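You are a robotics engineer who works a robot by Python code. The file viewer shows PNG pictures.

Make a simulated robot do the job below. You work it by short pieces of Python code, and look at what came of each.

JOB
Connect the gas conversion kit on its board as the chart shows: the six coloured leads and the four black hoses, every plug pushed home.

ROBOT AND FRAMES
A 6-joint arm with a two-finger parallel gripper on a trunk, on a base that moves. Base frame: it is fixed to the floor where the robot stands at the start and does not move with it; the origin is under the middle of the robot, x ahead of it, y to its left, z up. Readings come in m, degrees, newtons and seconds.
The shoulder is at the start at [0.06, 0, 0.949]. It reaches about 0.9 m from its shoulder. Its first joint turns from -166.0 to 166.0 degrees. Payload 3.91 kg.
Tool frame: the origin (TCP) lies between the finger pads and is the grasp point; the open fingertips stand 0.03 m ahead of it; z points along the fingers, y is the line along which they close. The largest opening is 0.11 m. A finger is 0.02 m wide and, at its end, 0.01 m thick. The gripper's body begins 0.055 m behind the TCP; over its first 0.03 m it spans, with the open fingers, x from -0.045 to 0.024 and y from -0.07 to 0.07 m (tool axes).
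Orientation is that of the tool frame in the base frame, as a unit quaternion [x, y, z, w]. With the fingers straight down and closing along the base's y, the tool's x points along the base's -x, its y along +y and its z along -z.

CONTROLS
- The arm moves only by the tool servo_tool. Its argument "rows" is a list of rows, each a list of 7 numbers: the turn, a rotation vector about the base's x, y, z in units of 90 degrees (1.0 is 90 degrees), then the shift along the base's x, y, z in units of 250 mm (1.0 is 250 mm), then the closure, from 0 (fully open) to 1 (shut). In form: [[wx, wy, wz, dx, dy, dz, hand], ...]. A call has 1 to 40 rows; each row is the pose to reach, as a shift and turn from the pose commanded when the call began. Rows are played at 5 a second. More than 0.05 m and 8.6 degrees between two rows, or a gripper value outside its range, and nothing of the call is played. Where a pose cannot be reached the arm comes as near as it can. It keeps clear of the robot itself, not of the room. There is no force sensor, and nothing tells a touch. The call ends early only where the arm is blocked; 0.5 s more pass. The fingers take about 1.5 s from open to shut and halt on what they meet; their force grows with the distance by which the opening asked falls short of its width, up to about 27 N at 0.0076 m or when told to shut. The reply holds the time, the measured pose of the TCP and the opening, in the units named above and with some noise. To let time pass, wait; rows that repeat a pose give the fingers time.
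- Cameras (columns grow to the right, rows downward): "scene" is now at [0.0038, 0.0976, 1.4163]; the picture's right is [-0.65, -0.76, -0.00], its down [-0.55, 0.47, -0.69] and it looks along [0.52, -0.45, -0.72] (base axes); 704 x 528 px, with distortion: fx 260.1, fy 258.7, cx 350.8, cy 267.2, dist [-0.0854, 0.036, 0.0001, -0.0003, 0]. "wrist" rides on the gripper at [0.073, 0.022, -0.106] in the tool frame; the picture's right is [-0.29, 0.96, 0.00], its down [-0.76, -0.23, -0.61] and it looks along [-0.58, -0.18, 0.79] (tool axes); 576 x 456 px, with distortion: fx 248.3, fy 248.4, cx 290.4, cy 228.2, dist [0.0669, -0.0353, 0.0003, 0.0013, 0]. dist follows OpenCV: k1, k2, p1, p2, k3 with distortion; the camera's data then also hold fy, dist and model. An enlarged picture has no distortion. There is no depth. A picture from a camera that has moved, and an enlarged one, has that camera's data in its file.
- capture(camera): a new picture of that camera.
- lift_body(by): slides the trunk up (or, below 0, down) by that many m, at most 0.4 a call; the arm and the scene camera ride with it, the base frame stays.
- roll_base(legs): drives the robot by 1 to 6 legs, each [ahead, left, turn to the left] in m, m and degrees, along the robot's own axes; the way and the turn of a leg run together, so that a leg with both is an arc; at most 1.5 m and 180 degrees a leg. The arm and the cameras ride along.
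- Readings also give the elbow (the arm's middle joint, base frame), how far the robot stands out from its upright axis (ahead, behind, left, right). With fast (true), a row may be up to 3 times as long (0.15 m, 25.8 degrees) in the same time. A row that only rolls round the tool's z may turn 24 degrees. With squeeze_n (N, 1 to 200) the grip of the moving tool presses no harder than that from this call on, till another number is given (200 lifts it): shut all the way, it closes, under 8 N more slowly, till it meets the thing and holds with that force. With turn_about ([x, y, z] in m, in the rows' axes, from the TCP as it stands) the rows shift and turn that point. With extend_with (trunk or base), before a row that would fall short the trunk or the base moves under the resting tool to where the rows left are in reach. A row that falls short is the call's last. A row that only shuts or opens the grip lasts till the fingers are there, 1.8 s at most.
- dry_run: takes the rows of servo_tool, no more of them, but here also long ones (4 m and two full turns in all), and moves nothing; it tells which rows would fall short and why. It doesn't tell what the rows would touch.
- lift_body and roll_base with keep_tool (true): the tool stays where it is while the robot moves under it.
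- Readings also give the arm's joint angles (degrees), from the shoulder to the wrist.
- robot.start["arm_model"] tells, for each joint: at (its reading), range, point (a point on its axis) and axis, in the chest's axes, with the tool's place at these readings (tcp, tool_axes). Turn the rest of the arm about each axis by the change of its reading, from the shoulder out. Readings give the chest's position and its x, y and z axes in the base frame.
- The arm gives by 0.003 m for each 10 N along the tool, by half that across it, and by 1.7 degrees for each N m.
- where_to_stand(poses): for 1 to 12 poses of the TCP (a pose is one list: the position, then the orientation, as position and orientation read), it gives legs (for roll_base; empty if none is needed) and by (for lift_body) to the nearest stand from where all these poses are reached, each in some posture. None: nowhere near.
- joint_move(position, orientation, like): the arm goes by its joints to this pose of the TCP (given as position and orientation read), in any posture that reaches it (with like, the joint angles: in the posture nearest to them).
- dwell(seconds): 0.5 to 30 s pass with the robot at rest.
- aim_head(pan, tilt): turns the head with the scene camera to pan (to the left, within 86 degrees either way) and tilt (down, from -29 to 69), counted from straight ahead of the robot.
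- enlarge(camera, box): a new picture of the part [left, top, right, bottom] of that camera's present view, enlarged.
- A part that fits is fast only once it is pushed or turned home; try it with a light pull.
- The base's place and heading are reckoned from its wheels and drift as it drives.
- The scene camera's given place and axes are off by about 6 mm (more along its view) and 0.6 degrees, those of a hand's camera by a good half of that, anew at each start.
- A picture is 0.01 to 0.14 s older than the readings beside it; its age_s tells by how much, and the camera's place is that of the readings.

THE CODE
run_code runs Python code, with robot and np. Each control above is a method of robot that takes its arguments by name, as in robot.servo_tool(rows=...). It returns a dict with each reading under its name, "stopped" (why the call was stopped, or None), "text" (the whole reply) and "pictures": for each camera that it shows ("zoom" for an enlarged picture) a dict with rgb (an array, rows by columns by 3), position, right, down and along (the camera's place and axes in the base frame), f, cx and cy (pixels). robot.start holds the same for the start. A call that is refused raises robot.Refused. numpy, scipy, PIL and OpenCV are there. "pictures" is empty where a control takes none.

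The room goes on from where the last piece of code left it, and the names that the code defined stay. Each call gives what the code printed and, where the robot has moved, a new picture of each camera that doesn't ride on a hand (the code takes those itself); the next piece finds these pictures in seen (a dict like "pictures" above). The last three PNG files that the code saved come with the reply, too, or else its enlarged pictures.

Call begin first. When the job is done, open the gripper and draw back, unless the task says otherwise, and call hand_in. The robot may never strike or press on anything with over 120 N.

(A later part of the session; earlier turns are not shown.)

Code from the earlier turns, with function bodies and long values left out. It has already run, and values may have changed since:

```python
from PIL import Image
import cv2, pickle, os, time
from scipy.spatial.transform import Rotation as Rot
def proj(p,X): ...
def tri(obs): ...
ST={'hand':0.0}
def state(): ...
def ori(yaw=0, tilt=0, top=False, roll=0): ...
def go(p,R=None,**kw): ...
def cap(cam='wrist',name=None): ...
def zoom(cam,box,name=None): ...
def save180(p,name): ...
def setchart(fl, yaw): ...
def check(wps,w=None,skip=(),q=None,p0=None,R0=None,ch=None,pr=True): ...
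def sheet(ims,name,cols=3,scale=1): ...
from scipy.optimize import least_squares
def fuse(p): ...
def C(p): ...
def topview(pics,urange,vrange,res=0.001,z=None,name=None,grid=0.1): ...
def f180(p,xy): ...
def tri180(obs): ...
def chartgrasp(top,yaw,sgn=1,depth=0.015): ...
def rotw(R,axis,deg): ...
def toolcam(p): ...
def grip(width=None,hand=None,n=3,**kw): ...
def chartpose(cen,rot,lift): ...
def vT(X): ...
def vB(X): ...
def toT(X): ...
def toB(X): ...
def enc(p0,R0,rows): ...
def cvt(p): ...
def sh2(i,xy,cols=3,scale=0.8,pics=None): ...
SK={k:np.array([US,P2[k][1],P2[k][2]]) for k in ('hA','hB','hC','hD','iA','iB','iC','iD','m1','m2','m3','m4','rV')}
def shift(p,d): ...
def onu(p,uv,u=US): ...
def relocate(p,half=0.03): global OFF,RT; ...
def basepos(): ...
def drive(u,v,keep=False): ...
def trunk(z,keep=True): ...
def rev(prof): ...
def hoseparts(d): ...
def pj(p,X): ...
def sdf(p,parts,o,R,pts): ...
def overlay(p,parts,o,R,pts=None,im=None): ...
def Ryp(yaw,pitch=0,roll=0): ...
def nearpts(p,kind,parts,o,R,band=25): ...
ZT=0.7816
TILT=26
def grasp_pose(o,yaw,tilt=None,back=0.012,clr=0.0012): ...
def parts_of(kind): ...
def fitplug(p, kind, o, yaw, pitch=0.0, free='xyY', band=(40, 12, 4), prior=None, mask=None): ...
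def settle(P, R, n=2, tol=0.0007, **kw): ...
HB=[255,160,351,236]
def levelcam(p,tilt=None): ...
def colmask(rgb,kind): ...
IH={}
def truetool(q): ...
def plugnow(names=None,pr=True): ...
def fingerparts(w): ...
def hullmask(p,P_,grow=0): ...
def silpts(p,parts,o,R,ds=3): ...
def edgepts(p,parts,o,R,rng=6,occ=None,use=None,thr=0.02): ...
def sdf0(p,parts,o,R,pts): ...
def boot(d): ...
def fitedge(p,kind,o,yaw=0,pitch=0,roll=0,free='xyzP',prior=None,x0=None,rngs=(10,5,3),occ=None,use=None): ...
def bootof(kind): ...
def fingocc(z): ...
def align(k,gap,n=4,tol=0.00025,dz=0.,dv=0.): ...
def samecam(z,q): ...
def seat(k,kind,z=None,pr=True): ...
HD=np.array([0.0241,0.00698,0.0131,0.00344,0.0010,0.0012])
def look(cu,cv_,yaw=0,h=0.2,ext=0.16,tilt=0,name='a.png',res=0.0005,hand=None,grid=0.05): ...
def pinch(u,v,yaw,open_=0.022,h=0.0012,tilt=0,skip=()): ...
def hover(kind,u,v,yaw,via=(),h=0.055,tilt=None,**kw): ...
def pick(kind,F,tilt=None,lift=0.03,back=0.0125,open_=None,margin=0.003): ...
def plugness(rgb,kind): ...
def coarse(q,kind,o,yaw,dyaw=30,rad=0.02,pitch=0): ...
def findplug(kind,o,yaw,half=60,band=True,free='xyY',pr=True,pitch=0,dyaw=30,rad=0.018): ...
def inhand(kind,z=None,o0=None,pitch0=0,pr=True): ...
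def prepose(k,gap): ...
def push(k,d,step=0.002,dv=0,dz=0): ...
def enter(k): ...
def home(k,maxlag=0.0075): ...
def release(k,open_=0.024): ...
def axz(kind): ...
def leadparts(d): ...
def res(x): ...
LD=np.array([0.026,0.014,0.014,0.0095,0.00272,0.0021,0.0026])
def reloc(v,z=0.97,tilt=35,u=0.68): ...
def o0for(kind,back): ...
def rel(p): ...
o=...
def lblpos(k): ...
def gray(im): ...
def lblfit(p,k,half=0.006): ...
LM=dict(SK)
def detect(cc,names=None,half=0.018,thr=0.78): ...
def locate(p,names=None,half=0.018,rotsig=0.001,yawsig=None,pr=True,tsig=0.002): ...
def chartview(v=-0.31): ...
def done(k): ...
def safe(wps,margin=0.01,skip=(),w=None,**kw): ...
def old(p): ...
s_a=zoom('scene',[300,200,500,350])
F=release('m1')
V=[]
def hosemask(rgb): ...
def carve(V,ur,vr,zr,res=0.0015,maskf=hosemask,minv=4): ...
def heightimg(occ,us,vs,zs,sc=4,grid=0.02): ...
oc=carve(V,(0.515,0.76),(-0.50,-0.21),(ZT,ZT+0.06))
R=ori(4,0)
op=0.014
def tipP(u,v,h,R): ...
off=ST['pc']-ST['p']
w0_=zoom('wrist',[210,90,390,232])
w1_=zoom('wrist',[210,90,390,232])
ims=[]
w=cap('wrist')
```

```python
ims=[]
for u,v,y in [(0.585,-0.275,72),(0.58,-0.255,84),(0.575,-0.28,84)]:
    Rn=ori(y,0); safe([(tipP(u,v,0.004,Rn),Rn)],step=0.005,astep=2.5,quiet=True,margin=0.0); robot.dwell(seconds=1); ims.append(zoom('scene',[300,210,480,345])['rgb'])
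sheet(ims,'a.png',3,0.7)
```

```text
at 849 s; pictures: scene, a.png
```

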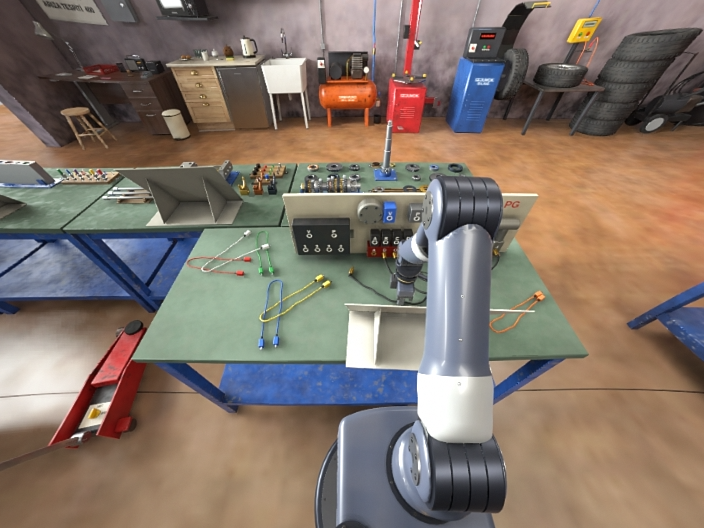

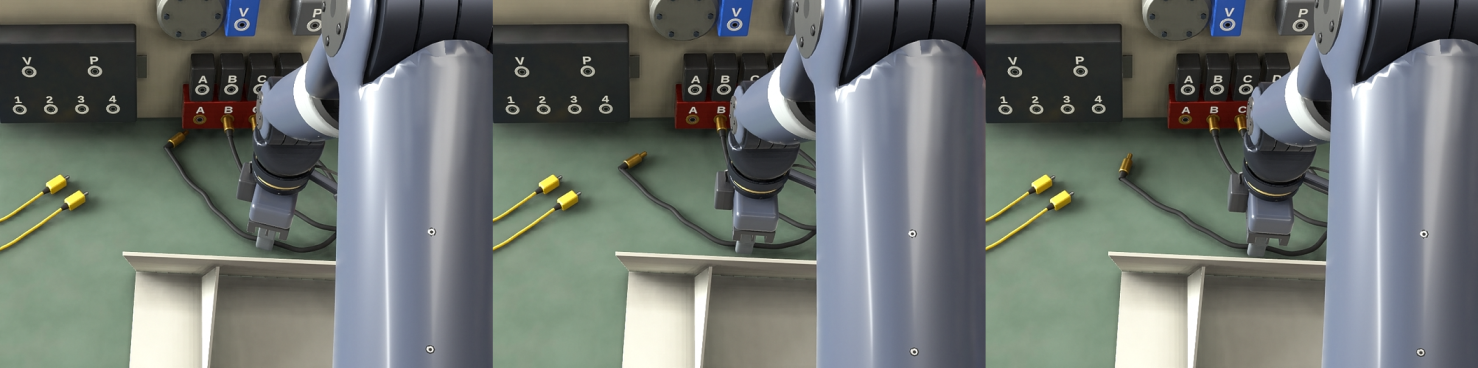

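```python
ims=[]
for u,v,y in [(0.582,-0.235,92),(0.58,-0.225,100),(0.573,-0.265,98),(0.568,-0.29,92)]:
    Rn=ori(y,0); safe([(tipP(u,v,0.004,Rn),Rn)],step=0.005,astep=2.5,quiet=True,margin=0.0); robot.dwell(seconds=1); ims.append(zoom('scene',[300,230,460,350])['rgb'])
sheet(ims,'a.png',2,0.7)
```

```text
at 861 s; pictures: scene, a.png
```

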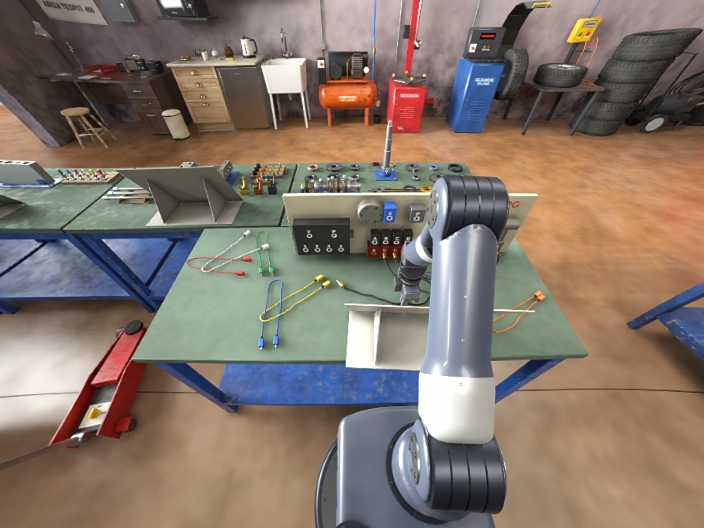

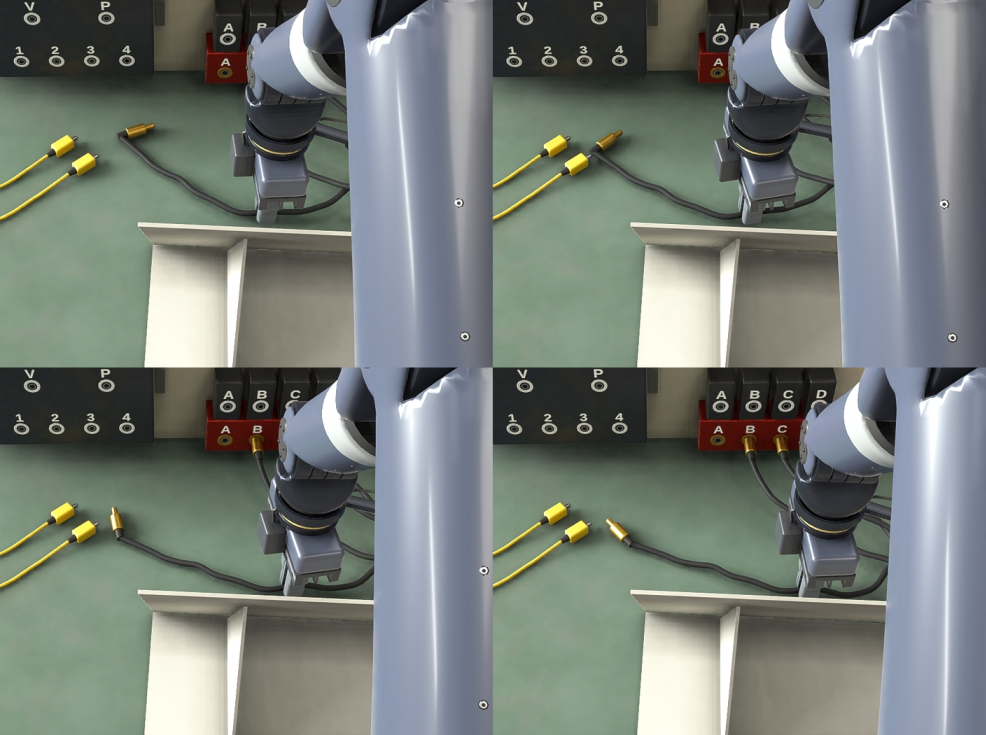

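```python
def scenefix(z):
    det=detect(z,half=0.03,thr=0.7); det=[d for d in det if d[0][0]!='L']
    def mk(x):
        q=dict(z); Rr=Rot.from_rotvec(x[3:]).as_matrix(); q['position']=z['position']+x[:3]
        for k in('right','down','along'): q[k]=Rr@z[k]
        return q
    s=least_squares(lambda x:np.r_[np.concatenate([(proj(mk(x),LM[k])-uv)/0.5 for k,uv,sc,Y in det]),x[:3]/0.006,x[3:]/0.01],np.zeros(6),x_scale=0.001,loss='soft_l1')
    print('scenefix',[d[0] for d in det],np.round(s.x[:3]*1000,1),np.round(np.degrees(s.x[3:]),2)); return mk(s.x)
z=zoom('scene',[295,220,435,325]); zf=scenefix(z)
t,_=topview([zf],(0.54,0.76),(-0.32,0.02),0.0004,grid=0.02,z=ZT+0.005,name='a.png')
```

```text
scenefix ['hA', 'iA', 'iB', 'iC', 'c1', 'c2', 'c3', 'c4', 'cV', 'cP'] [ 2.6 -1.4 -4.2] [ 0.14 -0.21 -0.57]
at 861 s; pictures: a.png
```

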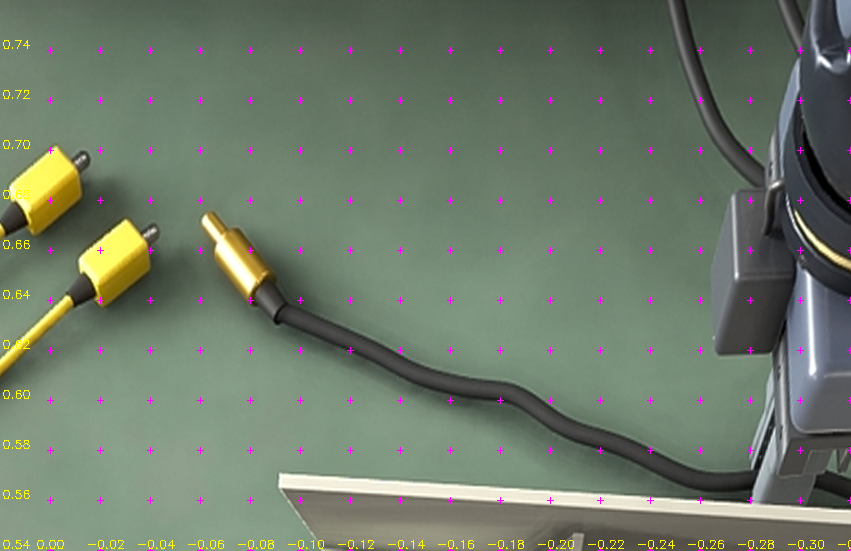

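```python
def tipP2(u,v,yaw,tilt,h=0.0015):
    R=ori(yaw,tilt); return np.array([u,v,ZT+h+0.01*abs(np.sin(np.radians(tilt)))])-0.03*R[:,2],R
safe([tipP2(0.568,-0.29,88,0,0.002)],step=0.005,quiet=True,margin=0.0)
grip(0.014,n=3)
wp=[tipP2(0.569,-0.27,82,2),tipP2(0.577,-0.24,72,6),tipP2(0.587,-0.21,68,10),tipP2(0.600,-0.185,70,14),tipP2(0.606,-0.16,72,18),tipP2(0.617,-0.13,66,24)]
safe(wp,step=0.008,astep=4,margin=0.0); state()
z=zoom('scene',[295,220,435,325]); zf=scenefix(z)
t,_=topview([zf],(0.56,0.74),(-0.2,0.02),0.0004,grid=0.02,z=ZT+0.006)
w=zoom('wrist',[210,130,390,272])
sheet([t,w['rgb'][::-1,::-1]],'a.png',2)
```

```text
at [ 0.6108 -0.1412  0.8162] err mm [-1.2 -0.   1.6] deg [ 0.12 -0.12  0.36] w 0.014 q [-5.0, 56.7, 0.0, 85.0, 41.1, 33.0, -95.1]
scenefix ['iA', 'c1', 'c2', 'c3', 'c4', 'cV', 'cP'] [ 2.5 -1.6 -4.6] [ 0.13 -0.23 -0.54]
at 868 s; pictures: scene, a.png
```

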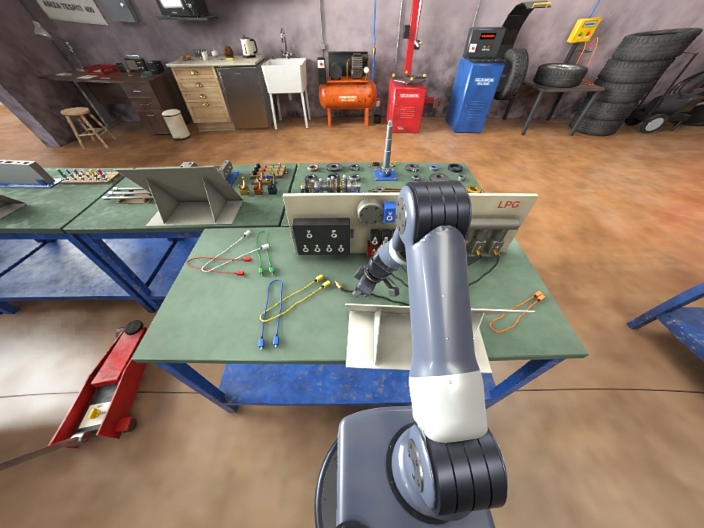

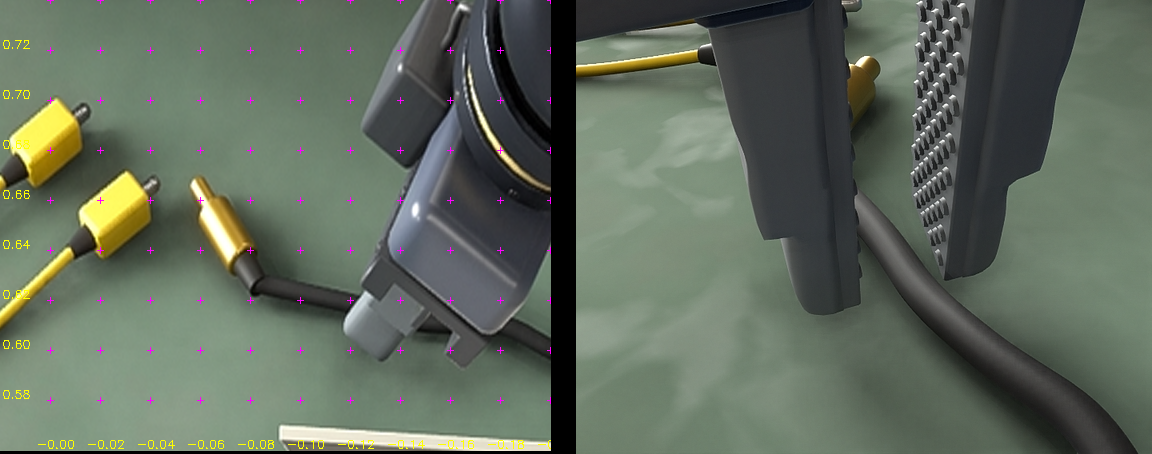

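```python
safe([tipP2(0.620,-0.105,72,26,0.002)],step=0.006,astep=4,margin=0.0,quiet=True)
grip(0.026,n=2)
wp=[tipP2(0.621,-0.087,55,26,0.002),tipP2(0.633,-0.076,38,26,0.002),tipP2(0.645,-0.069,30,26,0.002)]
safe(wp,step=0.005,astep=5,margin=0.0); state()
o=np.array([0.658,-0.0635,axz('hose')])
F=findplug('hose',o,29,half=55,dyaw=20,rad=0.012)
z=zoom('scene',[295,220,435,325]); zf=scenefix(z)
t,_=topview([zf],(0.56,0.74),(-0.2,0.02),0.0004,grid=0.02,z=ZT+0.006)
sheet([t,F['im']],'a.png',2)
```

```text
sim ok maxerr 0.0000 min [ -17.   56.    0.   82.   25.   13. -100.] max [ -7.  58.   0.  87.  47.  36. -36.] end [-17.  57.   0.  85.  25.  13. -36.] maxstep 9.0
  clear mm [('cam-chart', -2), ('fing-table', 2), ('cam-chartgus0', 21), ('body-chart', 23)]
Traceback (most recent call last):
  File "code102", line 5, in <module>
    safe(wp,step=0.005,astep=5,margin=0.0); state()
    ~~~~^^^^^^^^^^^^^^^^^^^^^^^^^^^^^^^^^^
  File "code81", line 11, in safe
    check(wps,w,skip); raise RuntimeError('unsafe path')
                       ^^^^^^^^^^^^^^^^^^^^^^^^^^^^^^^^^
RuntimeError: unsafe path
at 870 s; pictures: scene
```

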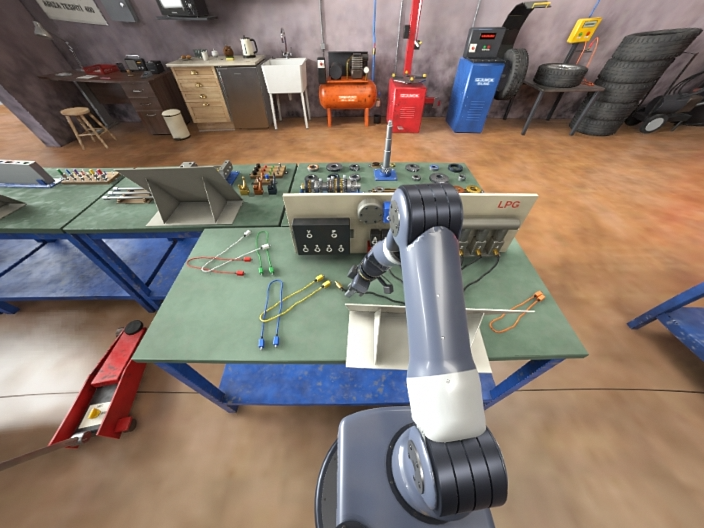

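```python
wp=[tipP2(0.623,-0.087,62,26,0.002),tipP2(0.634,-0.077,54,26,0.002),tipP2(0.645,-0.071,48,26,0.002)]
check(wp,skip=[('fing','table')])
safe(wp,step=0.005,astep=5,margin=0.0); state()
o=np.array([0.658,-0.0635,axz('hose')])
F=findplug('hose',o,32,half=55,dyaw=20,rad=0.012)
z=zoom('scene',[295,220,435,325]); zf=scenefix(z)
t,_=topview([zf],(0.56,0.74),(-0.2,0.02),0.0004,grid=0.02,z=ZT+0.006)
sheet([t,F['im']],'a.png',2)
```

```text
sim ok maxerr 0.0000 min [ -13.   57.    0.   82.   41.   22. -100.] max [ -7.  58.   0.  84.  45.  36. -70.] end [-13.  58.   0.  83.  41.  22. -70.] maxstep 5.0
  clear mm [('cam-chart', 5), ('body-chart', 26), ('cam-chartgus0', 29), ('fing-chartbase', 48)]
at [ 0.6368 -0.0806  0.8165] err mm [0.6 0.1 1.6] deg [0.05 0.22 0.59] w 0.026 q [-13.4, 58.0, 0.0, 82.3, 40.2, 23.0, -70.0]
plug [ 0.6574 -0.0657  0.7872] yaw 34.0 pitch 0.0 roll 0.0 n 161 med 0.38 score 0.36
scenefix ['c1', 'c2', 'c3', 'c4', 'cV', 'cP'] [ 4.6 -1.8 -4.9] [ 0.15 -0.16 -0.53]
at 873 s; pictures: scene, a.png
```

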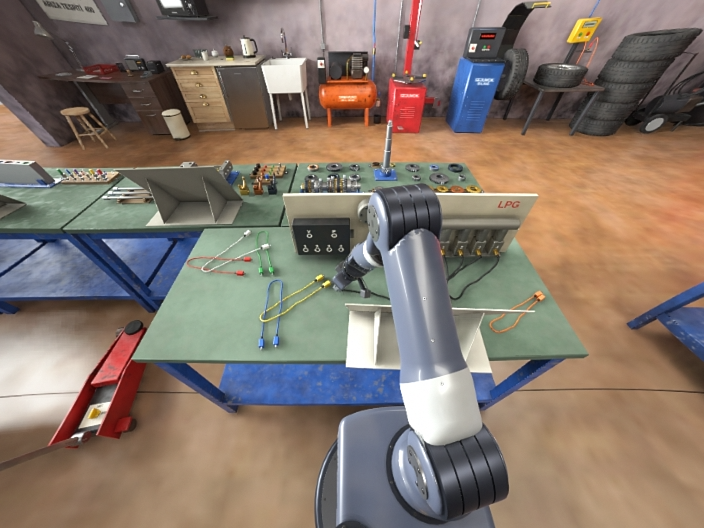

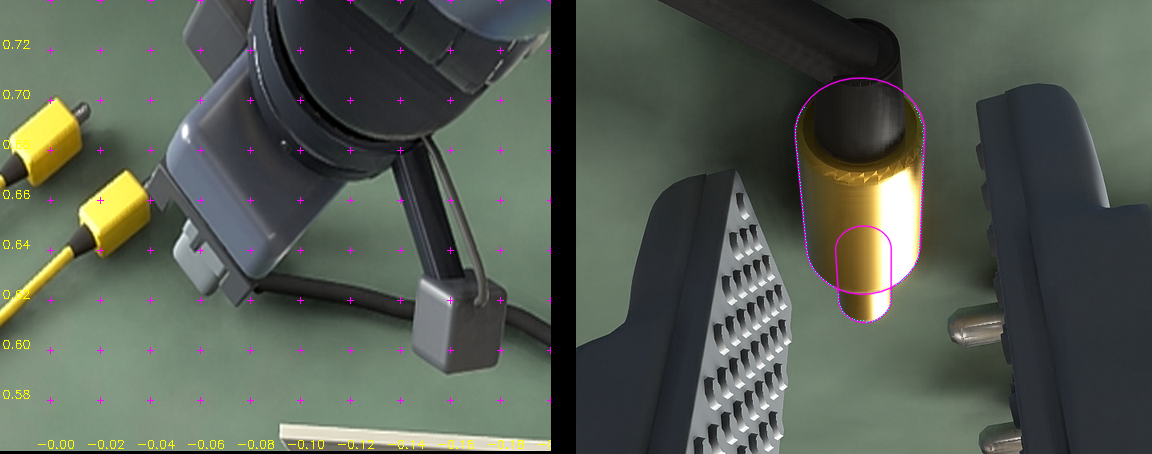

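```python
Pg,Rg=tipP2(0.6468,-0.0728,47,26,0.0012)
go(Pg+0.6*(ST['pc']-ST['p']),Rg,step=0.003,quiet=True); grip(hand=1.0,n=3); state(); print(ST['w'],(ST['p']-Pg)*1000)
go(ST['pc']+[0.005,0,0.03],step=0.01,quiet=True); state()
IH['o0']=o0for('hose',0.0125); Fa=inhand('hose')
safe([((0.67,-0.12,0.87),ori(35,TILT)),((0.70,-0.2015,0.87),ori(0,TILT))],step=0.012,astep=5,margin=0.004); state(); Fb=inhand('hose'); w=cap('wrist')
sheet([Fa['im'],Fb['im'],w['rgb'][::-1,::-1]],'a.png',3,0.8)
```

```text
0.0122 [-0.1411  0.4119  0.2525]
in hand [ 27.   -0.4 -27.1] pitch -2.7 yaw 0.3 n 77 med 0.85 tip [ 40.   -0.3 -27.7]
at [ 0.7004 -0.2012  0.8709] err mm [0.4 0.3 0.9] deg [0.12 0.09 0.48] w 0.0115 q [-6.4, 53.4, 0.0, 78.2, -6.4, 22.6, 11.4]
in hand [ 27.2  -0.7 -26.8] pitch 2.8 yaw -0.3 n 67 med 0.60 tip [ 40.2  -0.8 -26.2]
at 881 s; pictures: scene, a.png
```

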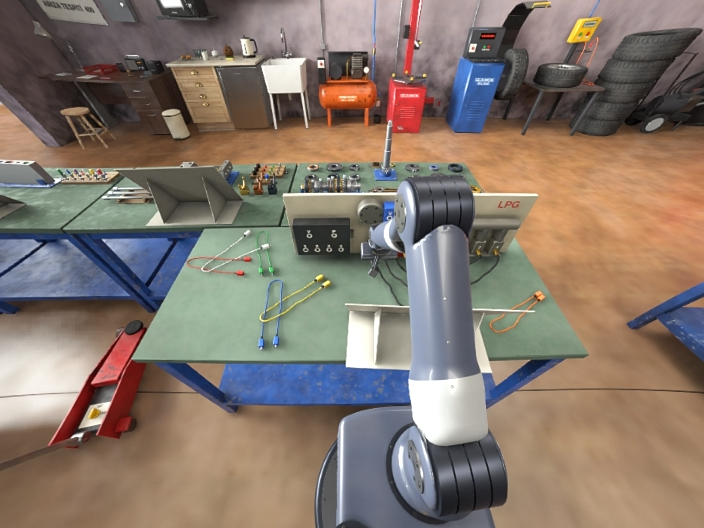

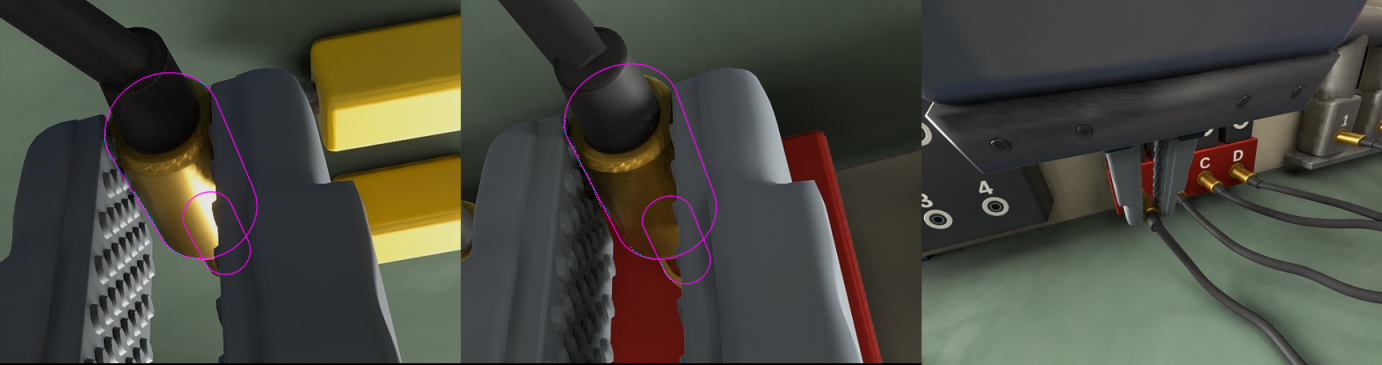

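```python
go((0.69,-0.2015,0.845),step=0.012,quiet=True); state()
z=zoom('wrist',HB); q=levelcam(z); ims=[]
for x0_ in (0.027,0.029,0.031):
    F=fitedge(q,'hose',np.array([x0_,-0.0009,-0.0272]),0,0,free='xyzP',prior=[0.003,0.0002,0.0006,0.01,0.03,0.1],occ=fingocc(z),rngs=(6,4,3,3))
    print(np.round(F['o']*1000,2),F['pitch'],F['n'],F['med']); ims.append(F['im'][50:400,90:340])
Image.fromarray(cv2.resize(np.hstack([z['rgb'][50:400,90:340]]+ims[1:]),None,fx=2,fy=2,interpolation=cv2.INTER_CUBIC)).save('a.png')
```

```text
[ 27.48  -0.9  -27.33] -1.4767303308223105 56 1.0031745301923696
[ 27.55  -0.92 -27.37] -1.4325181380522074 55 0.9956019942238434
[ 33.03  -0.92 -27.03] -0.7816816128401167 32 1.2815027723440533
at 882 s; pictures: scene, a.png
```

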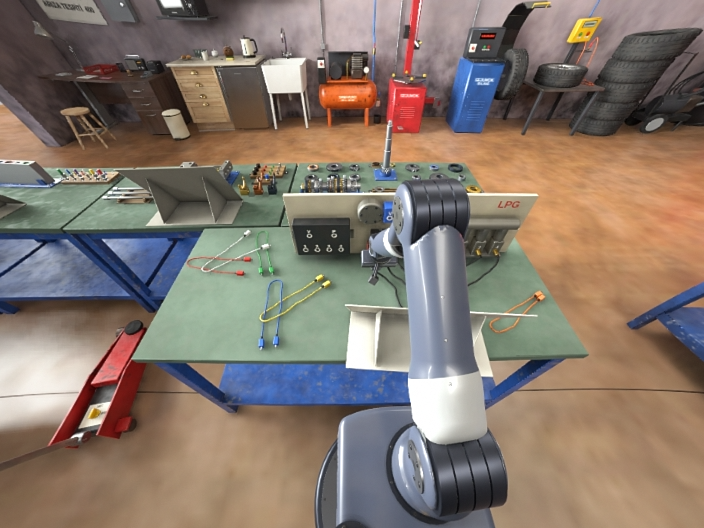

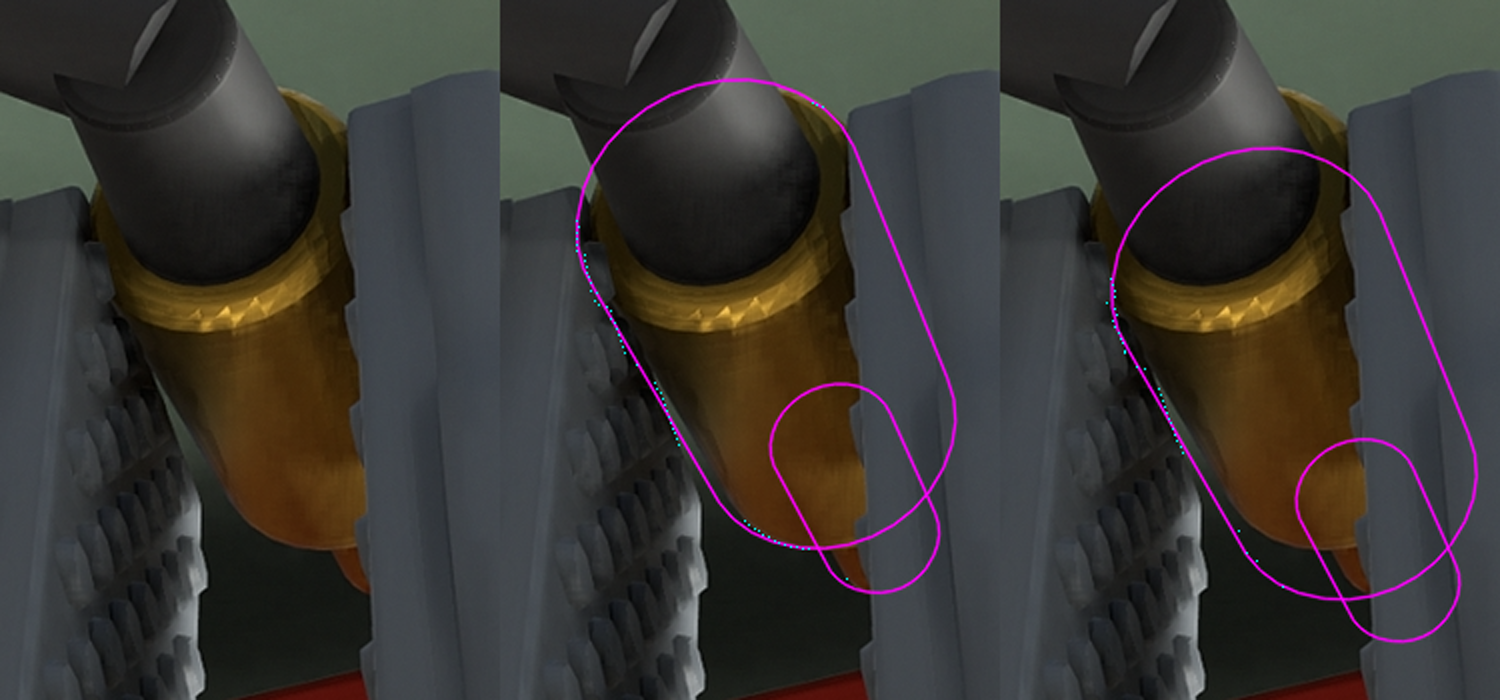

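```python
def inhand(kind,z=None,o0=None,pitch0=0,pr=True):
    z=z or zoom('wrist',HB); o0=IH['o0'] if o0 is None else o0
    q=levelcam(z); occ=fingocc(z); best=None
    for dx,dy,dp in [(0,0,0),(0.002,0,0),(-0.002,0,0),(0,0,3),(0,0,-3),(0,0.0006,0),(0.002,0.0006,0),(0.003,0.0003,0)]:
        F=fitedge(q,kind,o0+[dx,dy,0],0,pitch0+dp,x0=np.r_[o0,0,0,0],free='xyzPY',prior=[0.0015,0.0004,0.0007,0.01,0.06,0.1],occ=occ,rngs=(5,3,3),use=None)
        if F is None: continue
        F['sc']=F['n']/(F['med']+0.3)
        if best is None or F['sc']>best['sc']*1.05: best=F
    F=best
    R0=ori(0,TILT); Lp=HD[2] if kind=='hose' else LD[3]
    IH.update(kind=kind,o=R0.T@F['o'],ax=R0.T@F['R'][:,0],Lp=Lp,F=F,z=z)
    if pr: print('in hand',np.round(F['o']*1000,1),'pitch %.1f yaw %.1f n %d med %.2f'%(F['pitch'],F['yaw'],F['n'],F['med']),'tip',np.round((F['o']+Lp*F['R'][:,0])*1000,1))
    return F
Fa=inhand('hose',z,o0=np.array([0.0275,-0.0006,-0.0272]))
def enter(k,refit=True):
    P,R=prepose(k,0.018); safe([(P,R)],step=0.015,quiet=True,margin=0.008); state()
    if refit: inhand(IH['kind'],o0=IH['F']['o'],pitch0=IH['F']['pitch'])
    align(k,0.005,n=4,tol=0.0006)
    ST['za']=zoom('wrist',HB)
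    push(k,0.005); lag,e=push(k,0.003)
    if e[0]<0.0012 and lag<0.0025: lag,e=push(k,0.0015)
    if e[0]<0.0012:
        zb=zoom('wrist',HB); go(ST['pc']+[-0.009,0,0],step=0.004,quiet=True); sheet([ST['za']['rgb'],zb['rgb']],'a.png',2,1.2)
        raise RuntimeError('did not enter')
    return e
assert Fa['med']<0.5
enter('hA',refit=False); home('hA',maxlag=0.008)
zb=zoom('wrist',HB); sheet([Fa['im'],ST['za']['rgb'],zb['rgb']],'a.png',3,0.8)
```

```text
in hand [ 28.1  -0.3 -27.3] pitch -2.0 yaw -0.1 n 72 med 0.32 tip [ 41.2  -0.4 -27.8]
locate ['LhC'] shift mm [0.1 0.1 0.1] deg [ 0. -0.  0.] rms 0.01
 tip err mm [-13.28  -0.82   0.9 ] axis deg [ 0.15 -2.09] cmd-read [-0.   1.1 -0.5]
 tip err mm [ 0.4   1.37 -0.67] axis deg [0.09 0.14] cmd-read [-0.4 -0.3 -1.4]
 tip err mm [0.05 0.15 0.37] axis deg [0.1  0.12] cmd-read [-1.  -1.3 -1.3]
  tip [ 1.  -0.3  1. ] lag -1.0 ax [0.  0.1]
  tip [1.8 0.3 1. ] lag 1.3 ax [ 0.1 -0.1]
  tip [ 4.9 -0.1  0.7] lag 1.1 ax [ 0.3 -0.1]
  tip [ 6.3 -0.1  0.8] lag 2.7 ax [ 0.2 -0.3]
  tip [ 7.5 -0.1  0.3] lag 4.5 ax [ 0.2 -0.5]
  tip [7.9 0.1 0.4] lag 5.7 ax [ 0.2 -0.7]
  tip [10.8 -0.1  0.2] lag 4.2 ax [ 0.2 -0.6]
  tip [12.4 -0.1  0.1] lag 4.2 ax [ 0.3 -0.6]
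  tip [12.4  0.1  0.1] lag 5.6 ax [ 0.1 -0.7]
at 896 s; pictures: scene, a.png
```

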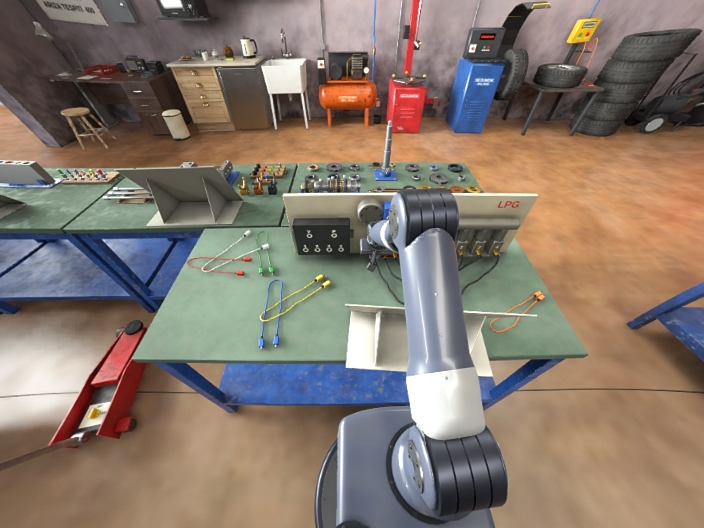

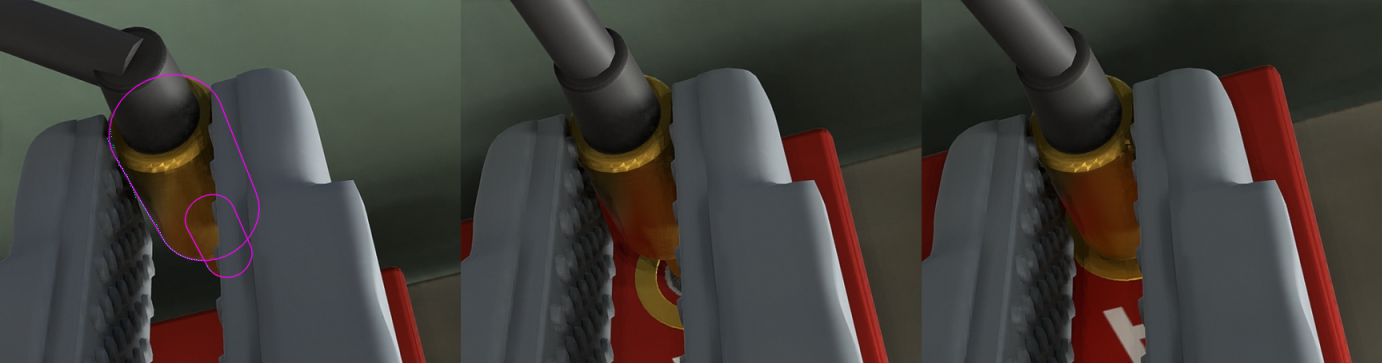

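```python
F=release('hA'); done('hA'); ims=[F['im']]
for k in ('hB','hC','hD'):
    safe([(SK[k]+[-0.055,-0.018,0.11],ori(0,20))],quiet=True); ims.append(seat(k,'hose')['q']['rgb'])
sheet([i[60:400,140:440] for i in ims],'a.png',4,1.2)
safe([((0.64,-0.31,1.12),ori(0,5))],quiet=True)
w=chartview(); t,_=topview([w],(0.3,0.8),(-0.72,0.05),0.001,z=ZT+0.002,name='b.png',grid=0.05)
```

```text
tip [12.   0.3  0.3] lag -0.6 ax [ 0.2 -0. ]
seat hA offset mm [-0.2  -0.16 -0.  ] n 117 med 0.47 roll 0.0
seat hB offset mm [ 0.07 -0.22 -0.  ] n 115 med 0.53 roll 0.0
seat hC offset mm [ 0.36 -0.52  0.01] n 117 med 1.12 roll 0.0
seat hD offset mm [ 0.08 -0.02  0.01] n 119 med 0.40 roll 0.0
at 910 s; pictures: scene, a.png, b.png
```

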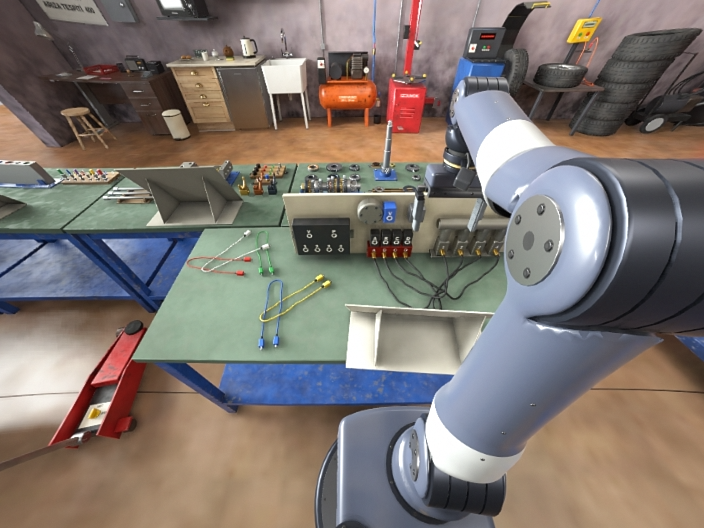

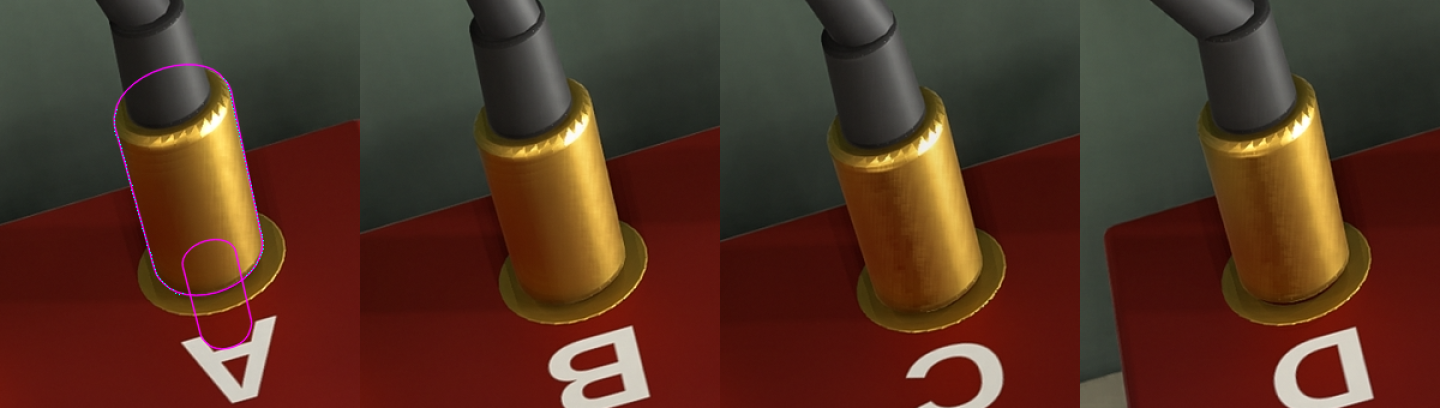

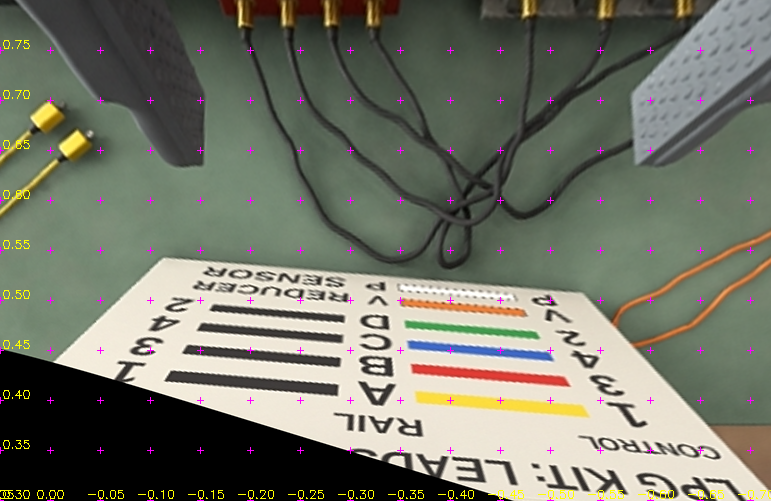

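```python
setchart((0.508,-0.533),175.4)
safe([((0.60,-0.45,1.16),ori(0,0))],quiet=True)
drive(0.03,-0.52)
p=reloc(-0.55,z=0.98)
safe([((0.62,-0.66,1.0),ori(-30,0))],quiet=True)
z,t=look(0.53,-0.68,-55,0.17,ext=0.14,res=0.0005,name='a.png',grid=0.02)
```

```text
base [ 0.0281 -0.5202  0.031 ] None tool [ 0.5845 -0.708   1.1609]
locate ['Lm1', 'Lm2', 'Lm3', 'Lm4'] shift mm [1.5 0.7 0.2] deg [ 0.   -0.   -0.06] rms 0.11
base [ 0.0296 -0.519  -0.0258]
at [ 0.5284 -0.6795  0.9524] err mm [-1.6  0.5  0.8] deg [ 0.04 -0.25  0.11] w 0.1101 q [20.6, 37.8, 0.0, 85.4, 0.1, 56.6, 34.3]
at 920 s; pictures: scene, a.png
```

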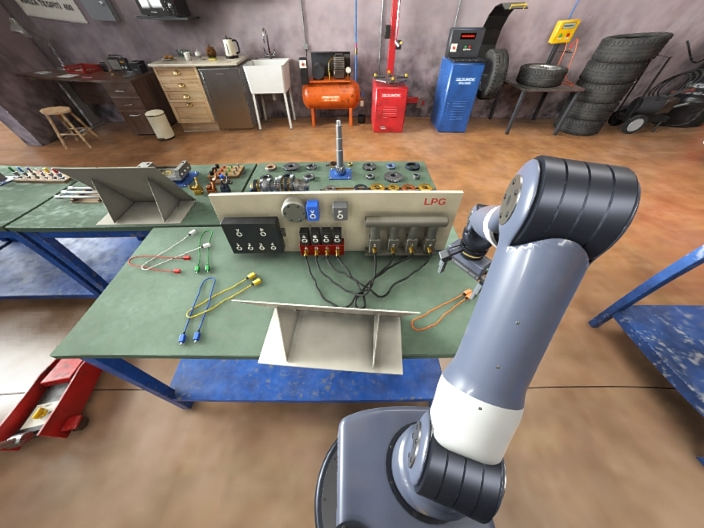

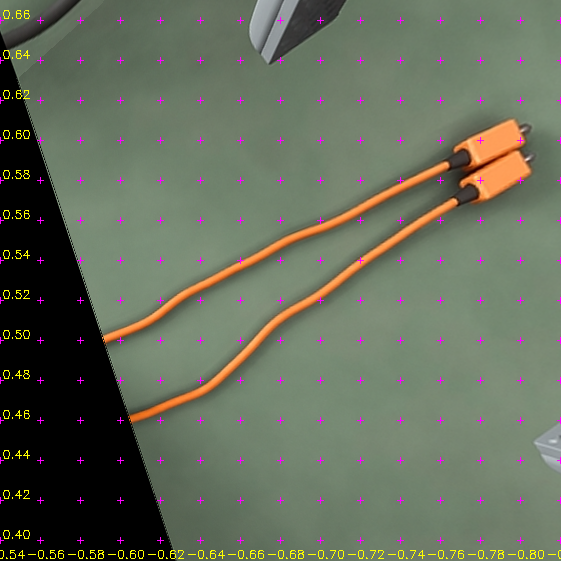

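```python
P,R=pinch(0.547,-0.679,-63,open_=0.016,h=0.0003)
safe([(P+[0.02,0,0.10],ori(-55,0))],step=0.015,margin=0.0,quiet=True); trunk(1.13)
safe([((0.61,-0.66,1.10),ori(-40,0)),((0.64,-0.60,1.27),ori(-10,0))],step=0.015,quiet=True); robot.dwell(seconds=4); state()
a1=cap('scene'); print(ST['w'])
safe([((0.64,-0.40,1.27),ori(-10,0))],step=0.01,quiet=True); robot.dwell(seconds=4); state(); a2=cap('scene')
sheet([a1['rgb'][100:400,250:550],a2['rgb'][100:400,200:500]],'a.png',2,1.6)
```

```text
at [ 0.5457 -0.6806  0.8733] err mm [-1.3 -1.6  1.4] deg [ 0.11 -0.04 -0.13] w 0.0395 q [19.9, 48.2, 0.0, 84.0, 0.2, 47.7, 43.1]
settled err [ 0.2 -0.7  0.8] [ 0.13 -0.3   0.44]
pinched 0.0029 [-0.1 -0.6  0.1]
chest z 1.1266 None [ 0.5672 -0.679   0.9129]
0.0028
at 954 s; pictures: scene, a.png
```

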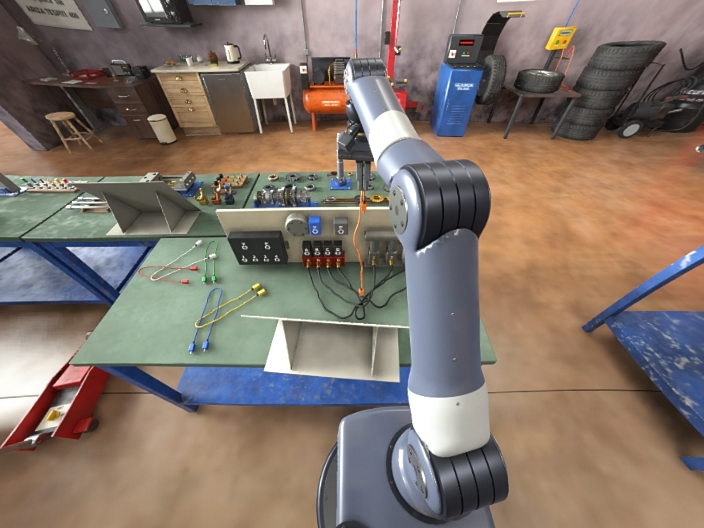

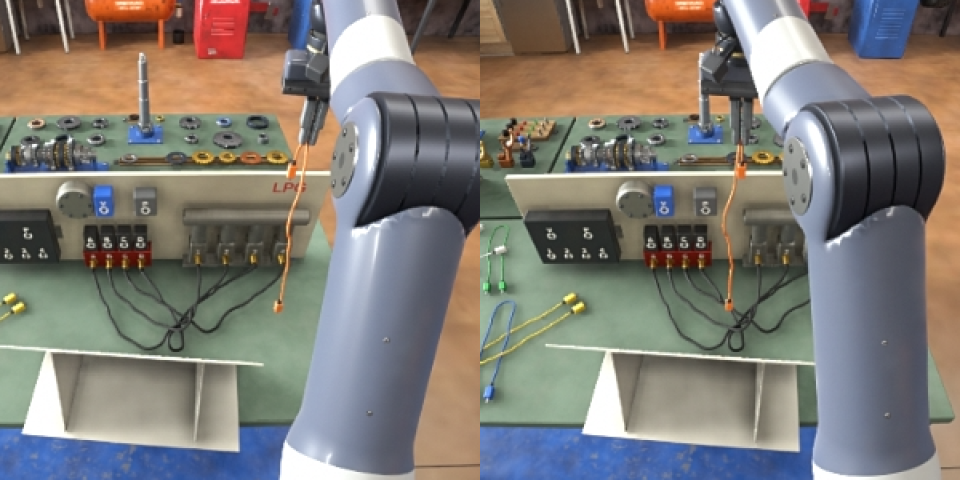

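```python
hang,e=tri([(rel(a1),(250+278/1.6,100+305/1.6)),(rel(a2),(361,293))]); print(hang,e)
go((0.64,-0.40,1.29),step=0.01,quiet=True)
drive(0.04,0.24); robot.dwell(seconds=3)
R=ori(-5,0); zl=ZT-hang[2]+0.02
pl=np.array([0.645,0.41,0])-[hang[0],hang[1],0]
safe([((pl[0],pl[1],zl+0.06),R)],step=0.01,quiet=True); robot.dwell(seconds=3)
safe([((pl[0],pl[1],zl-0.03),R),((0.66,0.43,1.05),R),((0.58,0.45,0.92),R)],step=0.012,quiet=True); s_a=zoom('scene',[240,210,440,360])
safe([(tipP(0.56,0.455,0.02,R),R),(tipP(0.56,0.455,0.003,R),R)],step=0.012,quiet=True,margin=0.0); grip(0.02,n=3); go(ST['pc']+[0,0,0.08],step=0.02,quiet=True)
p=reloc(0.06)
z,t=look(0.56,0.30,0,0.40,tilt=0,ext=0.3,res=0.001,hand=0,name=None)
sheet([s_a['rgb'],t],'a.png',2)
```

```text
[-0.0962  0.0053 -0.3386] [array([0.1, 1.2]), array([-0. , -1.2])]
base [ 0.0488  0.2444 -0.4258] None tool [0.659  0.3563 1.2887]
sim BAD maxerr 0.0038 min [-15.  44.   0.   1.  -0. 109.  19.] max [-12.  65.   0.  26.   0. 114.  22.] end [-15.  65.   0.   5.   0. 111.  19.] maxstep 8.0
  clear mm [('body-board', 292), ('fing-board', 300), ('wrist-board', 350), ('fing-ctrl', 360)]
Traceback (most recent call last):
  File "code110", line 7, in <module>
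    safe([((pl[0],pl[1],zl+0.06),R)],step=0.01,quiet=True); robot.dwell(seconds=3)
    ~~~~^^^^^^^^^^^^^^^^^^^^^^^^^^^^^^^^^^^^^^^^^^^^^^^^^^
  File "code81", line 11, in safe
    check(wps,w,skip); raise RuntimeError('unsafe path')
                       ^^^^^^^^^^^^^^^^^^^^^^^^^^^^^^^^^
RuntimeError: unsafe path
at 967 s; pictures: scene
```

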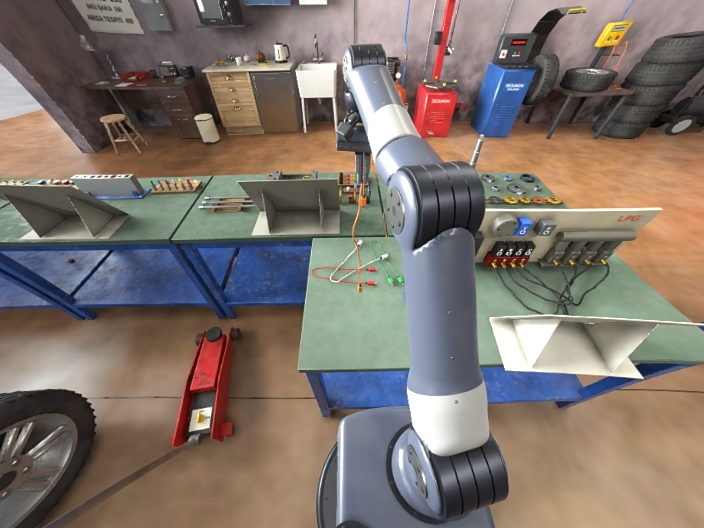

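```python
R=ori(-5,0)
safe([((0.715,0.40,1.22),ori(-5,10))],step=0.01,quiet=True); robot.dwell(seconds=3)
safe([((0.72,0.40,1.12),ori(-5,10)),((0.66,0.425,1.03),ori(-5,5)),((0.58,0.45,0.92),R)],step=0.012,quiet=True); s_a=zoom('scene',[240,210,440,360])
safe([(tipP(0.56,0.455,0.02,R),R),(tipP(0.56,0.455,0.003,R),R)],step=0.012,quiet=True,margin=0.0); grip(0.02,n=3); go(ST['pc']+[0,0,0.08],step=0.02,quiet=True)
p=reloc(0.06)
z,t=look(0.52,0.30,0,0.40,tilt=0,ext=0.3,res=0.001,hand=0,name=None)
sheet([s_a['rgb'],t],'a.png',2)
```

```text
locate ['c1', 'c2', 'c3', 'c4', 'cV', 'Lc1', 'Lc2', 'Lc3', 'Lc4', 'LcV'] shift mm [-5.2  1.  -1.4] deg [-0.   0.  -0.1] rms 0.13
base [ 0.0439  0.2463 -0.5214]
at [0.5214 0.2993 1.1799] err mm [ 1.4 -0.7 -1.7] deg [ 0.02 -0.11 -0.13] w 0.1099 q [-8.0, 19.6, 0.0, 81.5, 0.0, 78.7, 7.6]
at 997 s; pictures: scene, a.png
```

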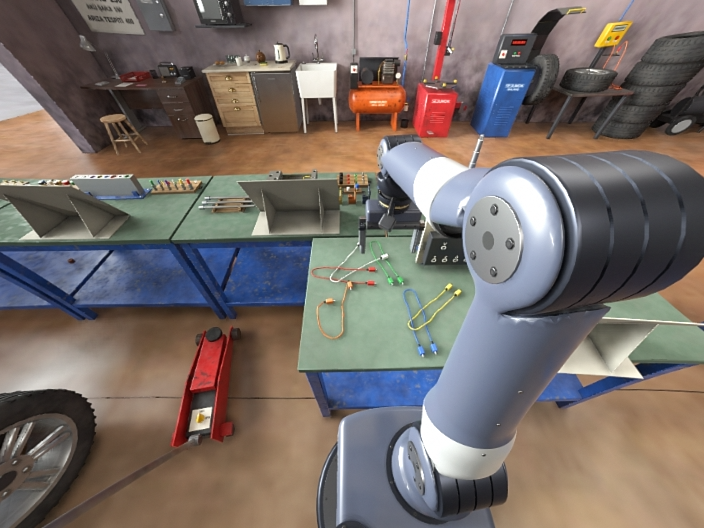

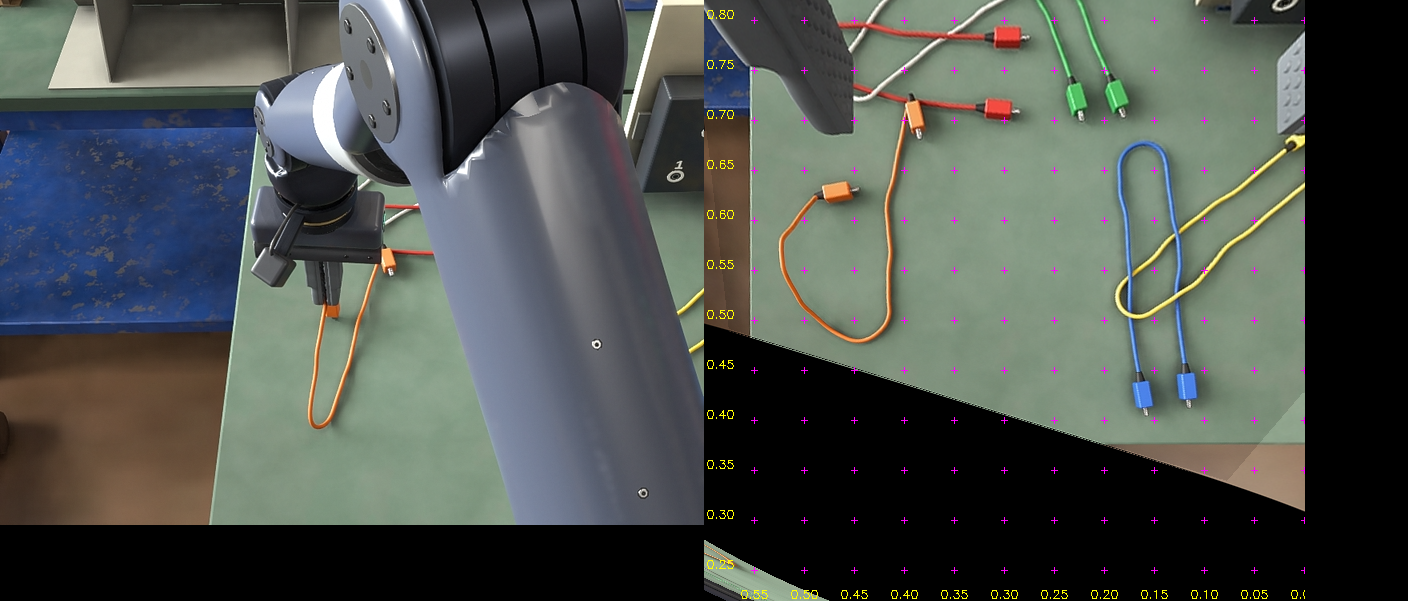

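```python
safe([((0.60,0.246,1.18),ori(0,0))],quiet=True)
drive(-0.02,-0.45)
p=reloc(-0.45,z=0.99,u=0.67)
trunk(1.05)
top=np.array([0.3715,-0.3107,1.043])
Pg,Rg,up=chartgrasp(top,175.4,1,0.012); print(Rg[:,0],Rg[:,2])
wp=[((0.55,-0.38,1.15),ori(-30,20)),((0.40,-0.32,1.16),Rg),(Pg+up*0.07,Rg),(Pg,Rg)]
check(wp,w=0.06)
safe(wp[:3],hand=1-0.06/0.11,w=0.11); safe(wp[3:],step=0.015,w=0.06); state()
w=cap('wrist','w.png')
```

```text
base [-0.0162 -0.4651 -0.0214] None tool [ 0.5373 -0.4586  1.1794]
locate ['iD', 'LhD', 'LiD', 'Lm1', 'Lm2', 'Lm3'] shift mm [ 3.1  0.3 -1.3] deg [-0.01 -0.   -0.01] rms 17.93
base [-0.0131 -0.4647 -0.0338]
chest z 1.0547 None [ 0.6715 -0.4482  0.9895]
[0.0802 0.9968 0.    ] [ 0.5029 -0.0405 -0.8634]
sim ok maxerr 0.0000 min [-41.  -3.   0.  69. -33.  27.   4.] max [ -2.  43.   0. 117.  -3.  72. 154.] end [-36.   7.   0. 117. -33.  37. 154.] maxstep 6.0
  clear mm [('fing-chartgus2', 22), ('fing-chart', 24), ('body-chart', 50), ('fing-chartgus1', 65)]
at [ 0.3412 -0.3078  1.0926] err mm [0.6 0.4 0.5] deg [-0.31 -0.09 -0.44] w 0.06 q [-41.1, -3.2, 0.0, 113.8, -28.2, 51.1, 150.4]
at [ 0.3751 -0.3111  1.0313] err mm [-0.7 -0.1 -0.3] deg [-0.26  0.01 -0.33] w 0.06 q [-35.7, 7.0, 0.0, 116.1, -32.8, 37.8, 153.5]
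at 1013 s; pictures: scene, w.png
```

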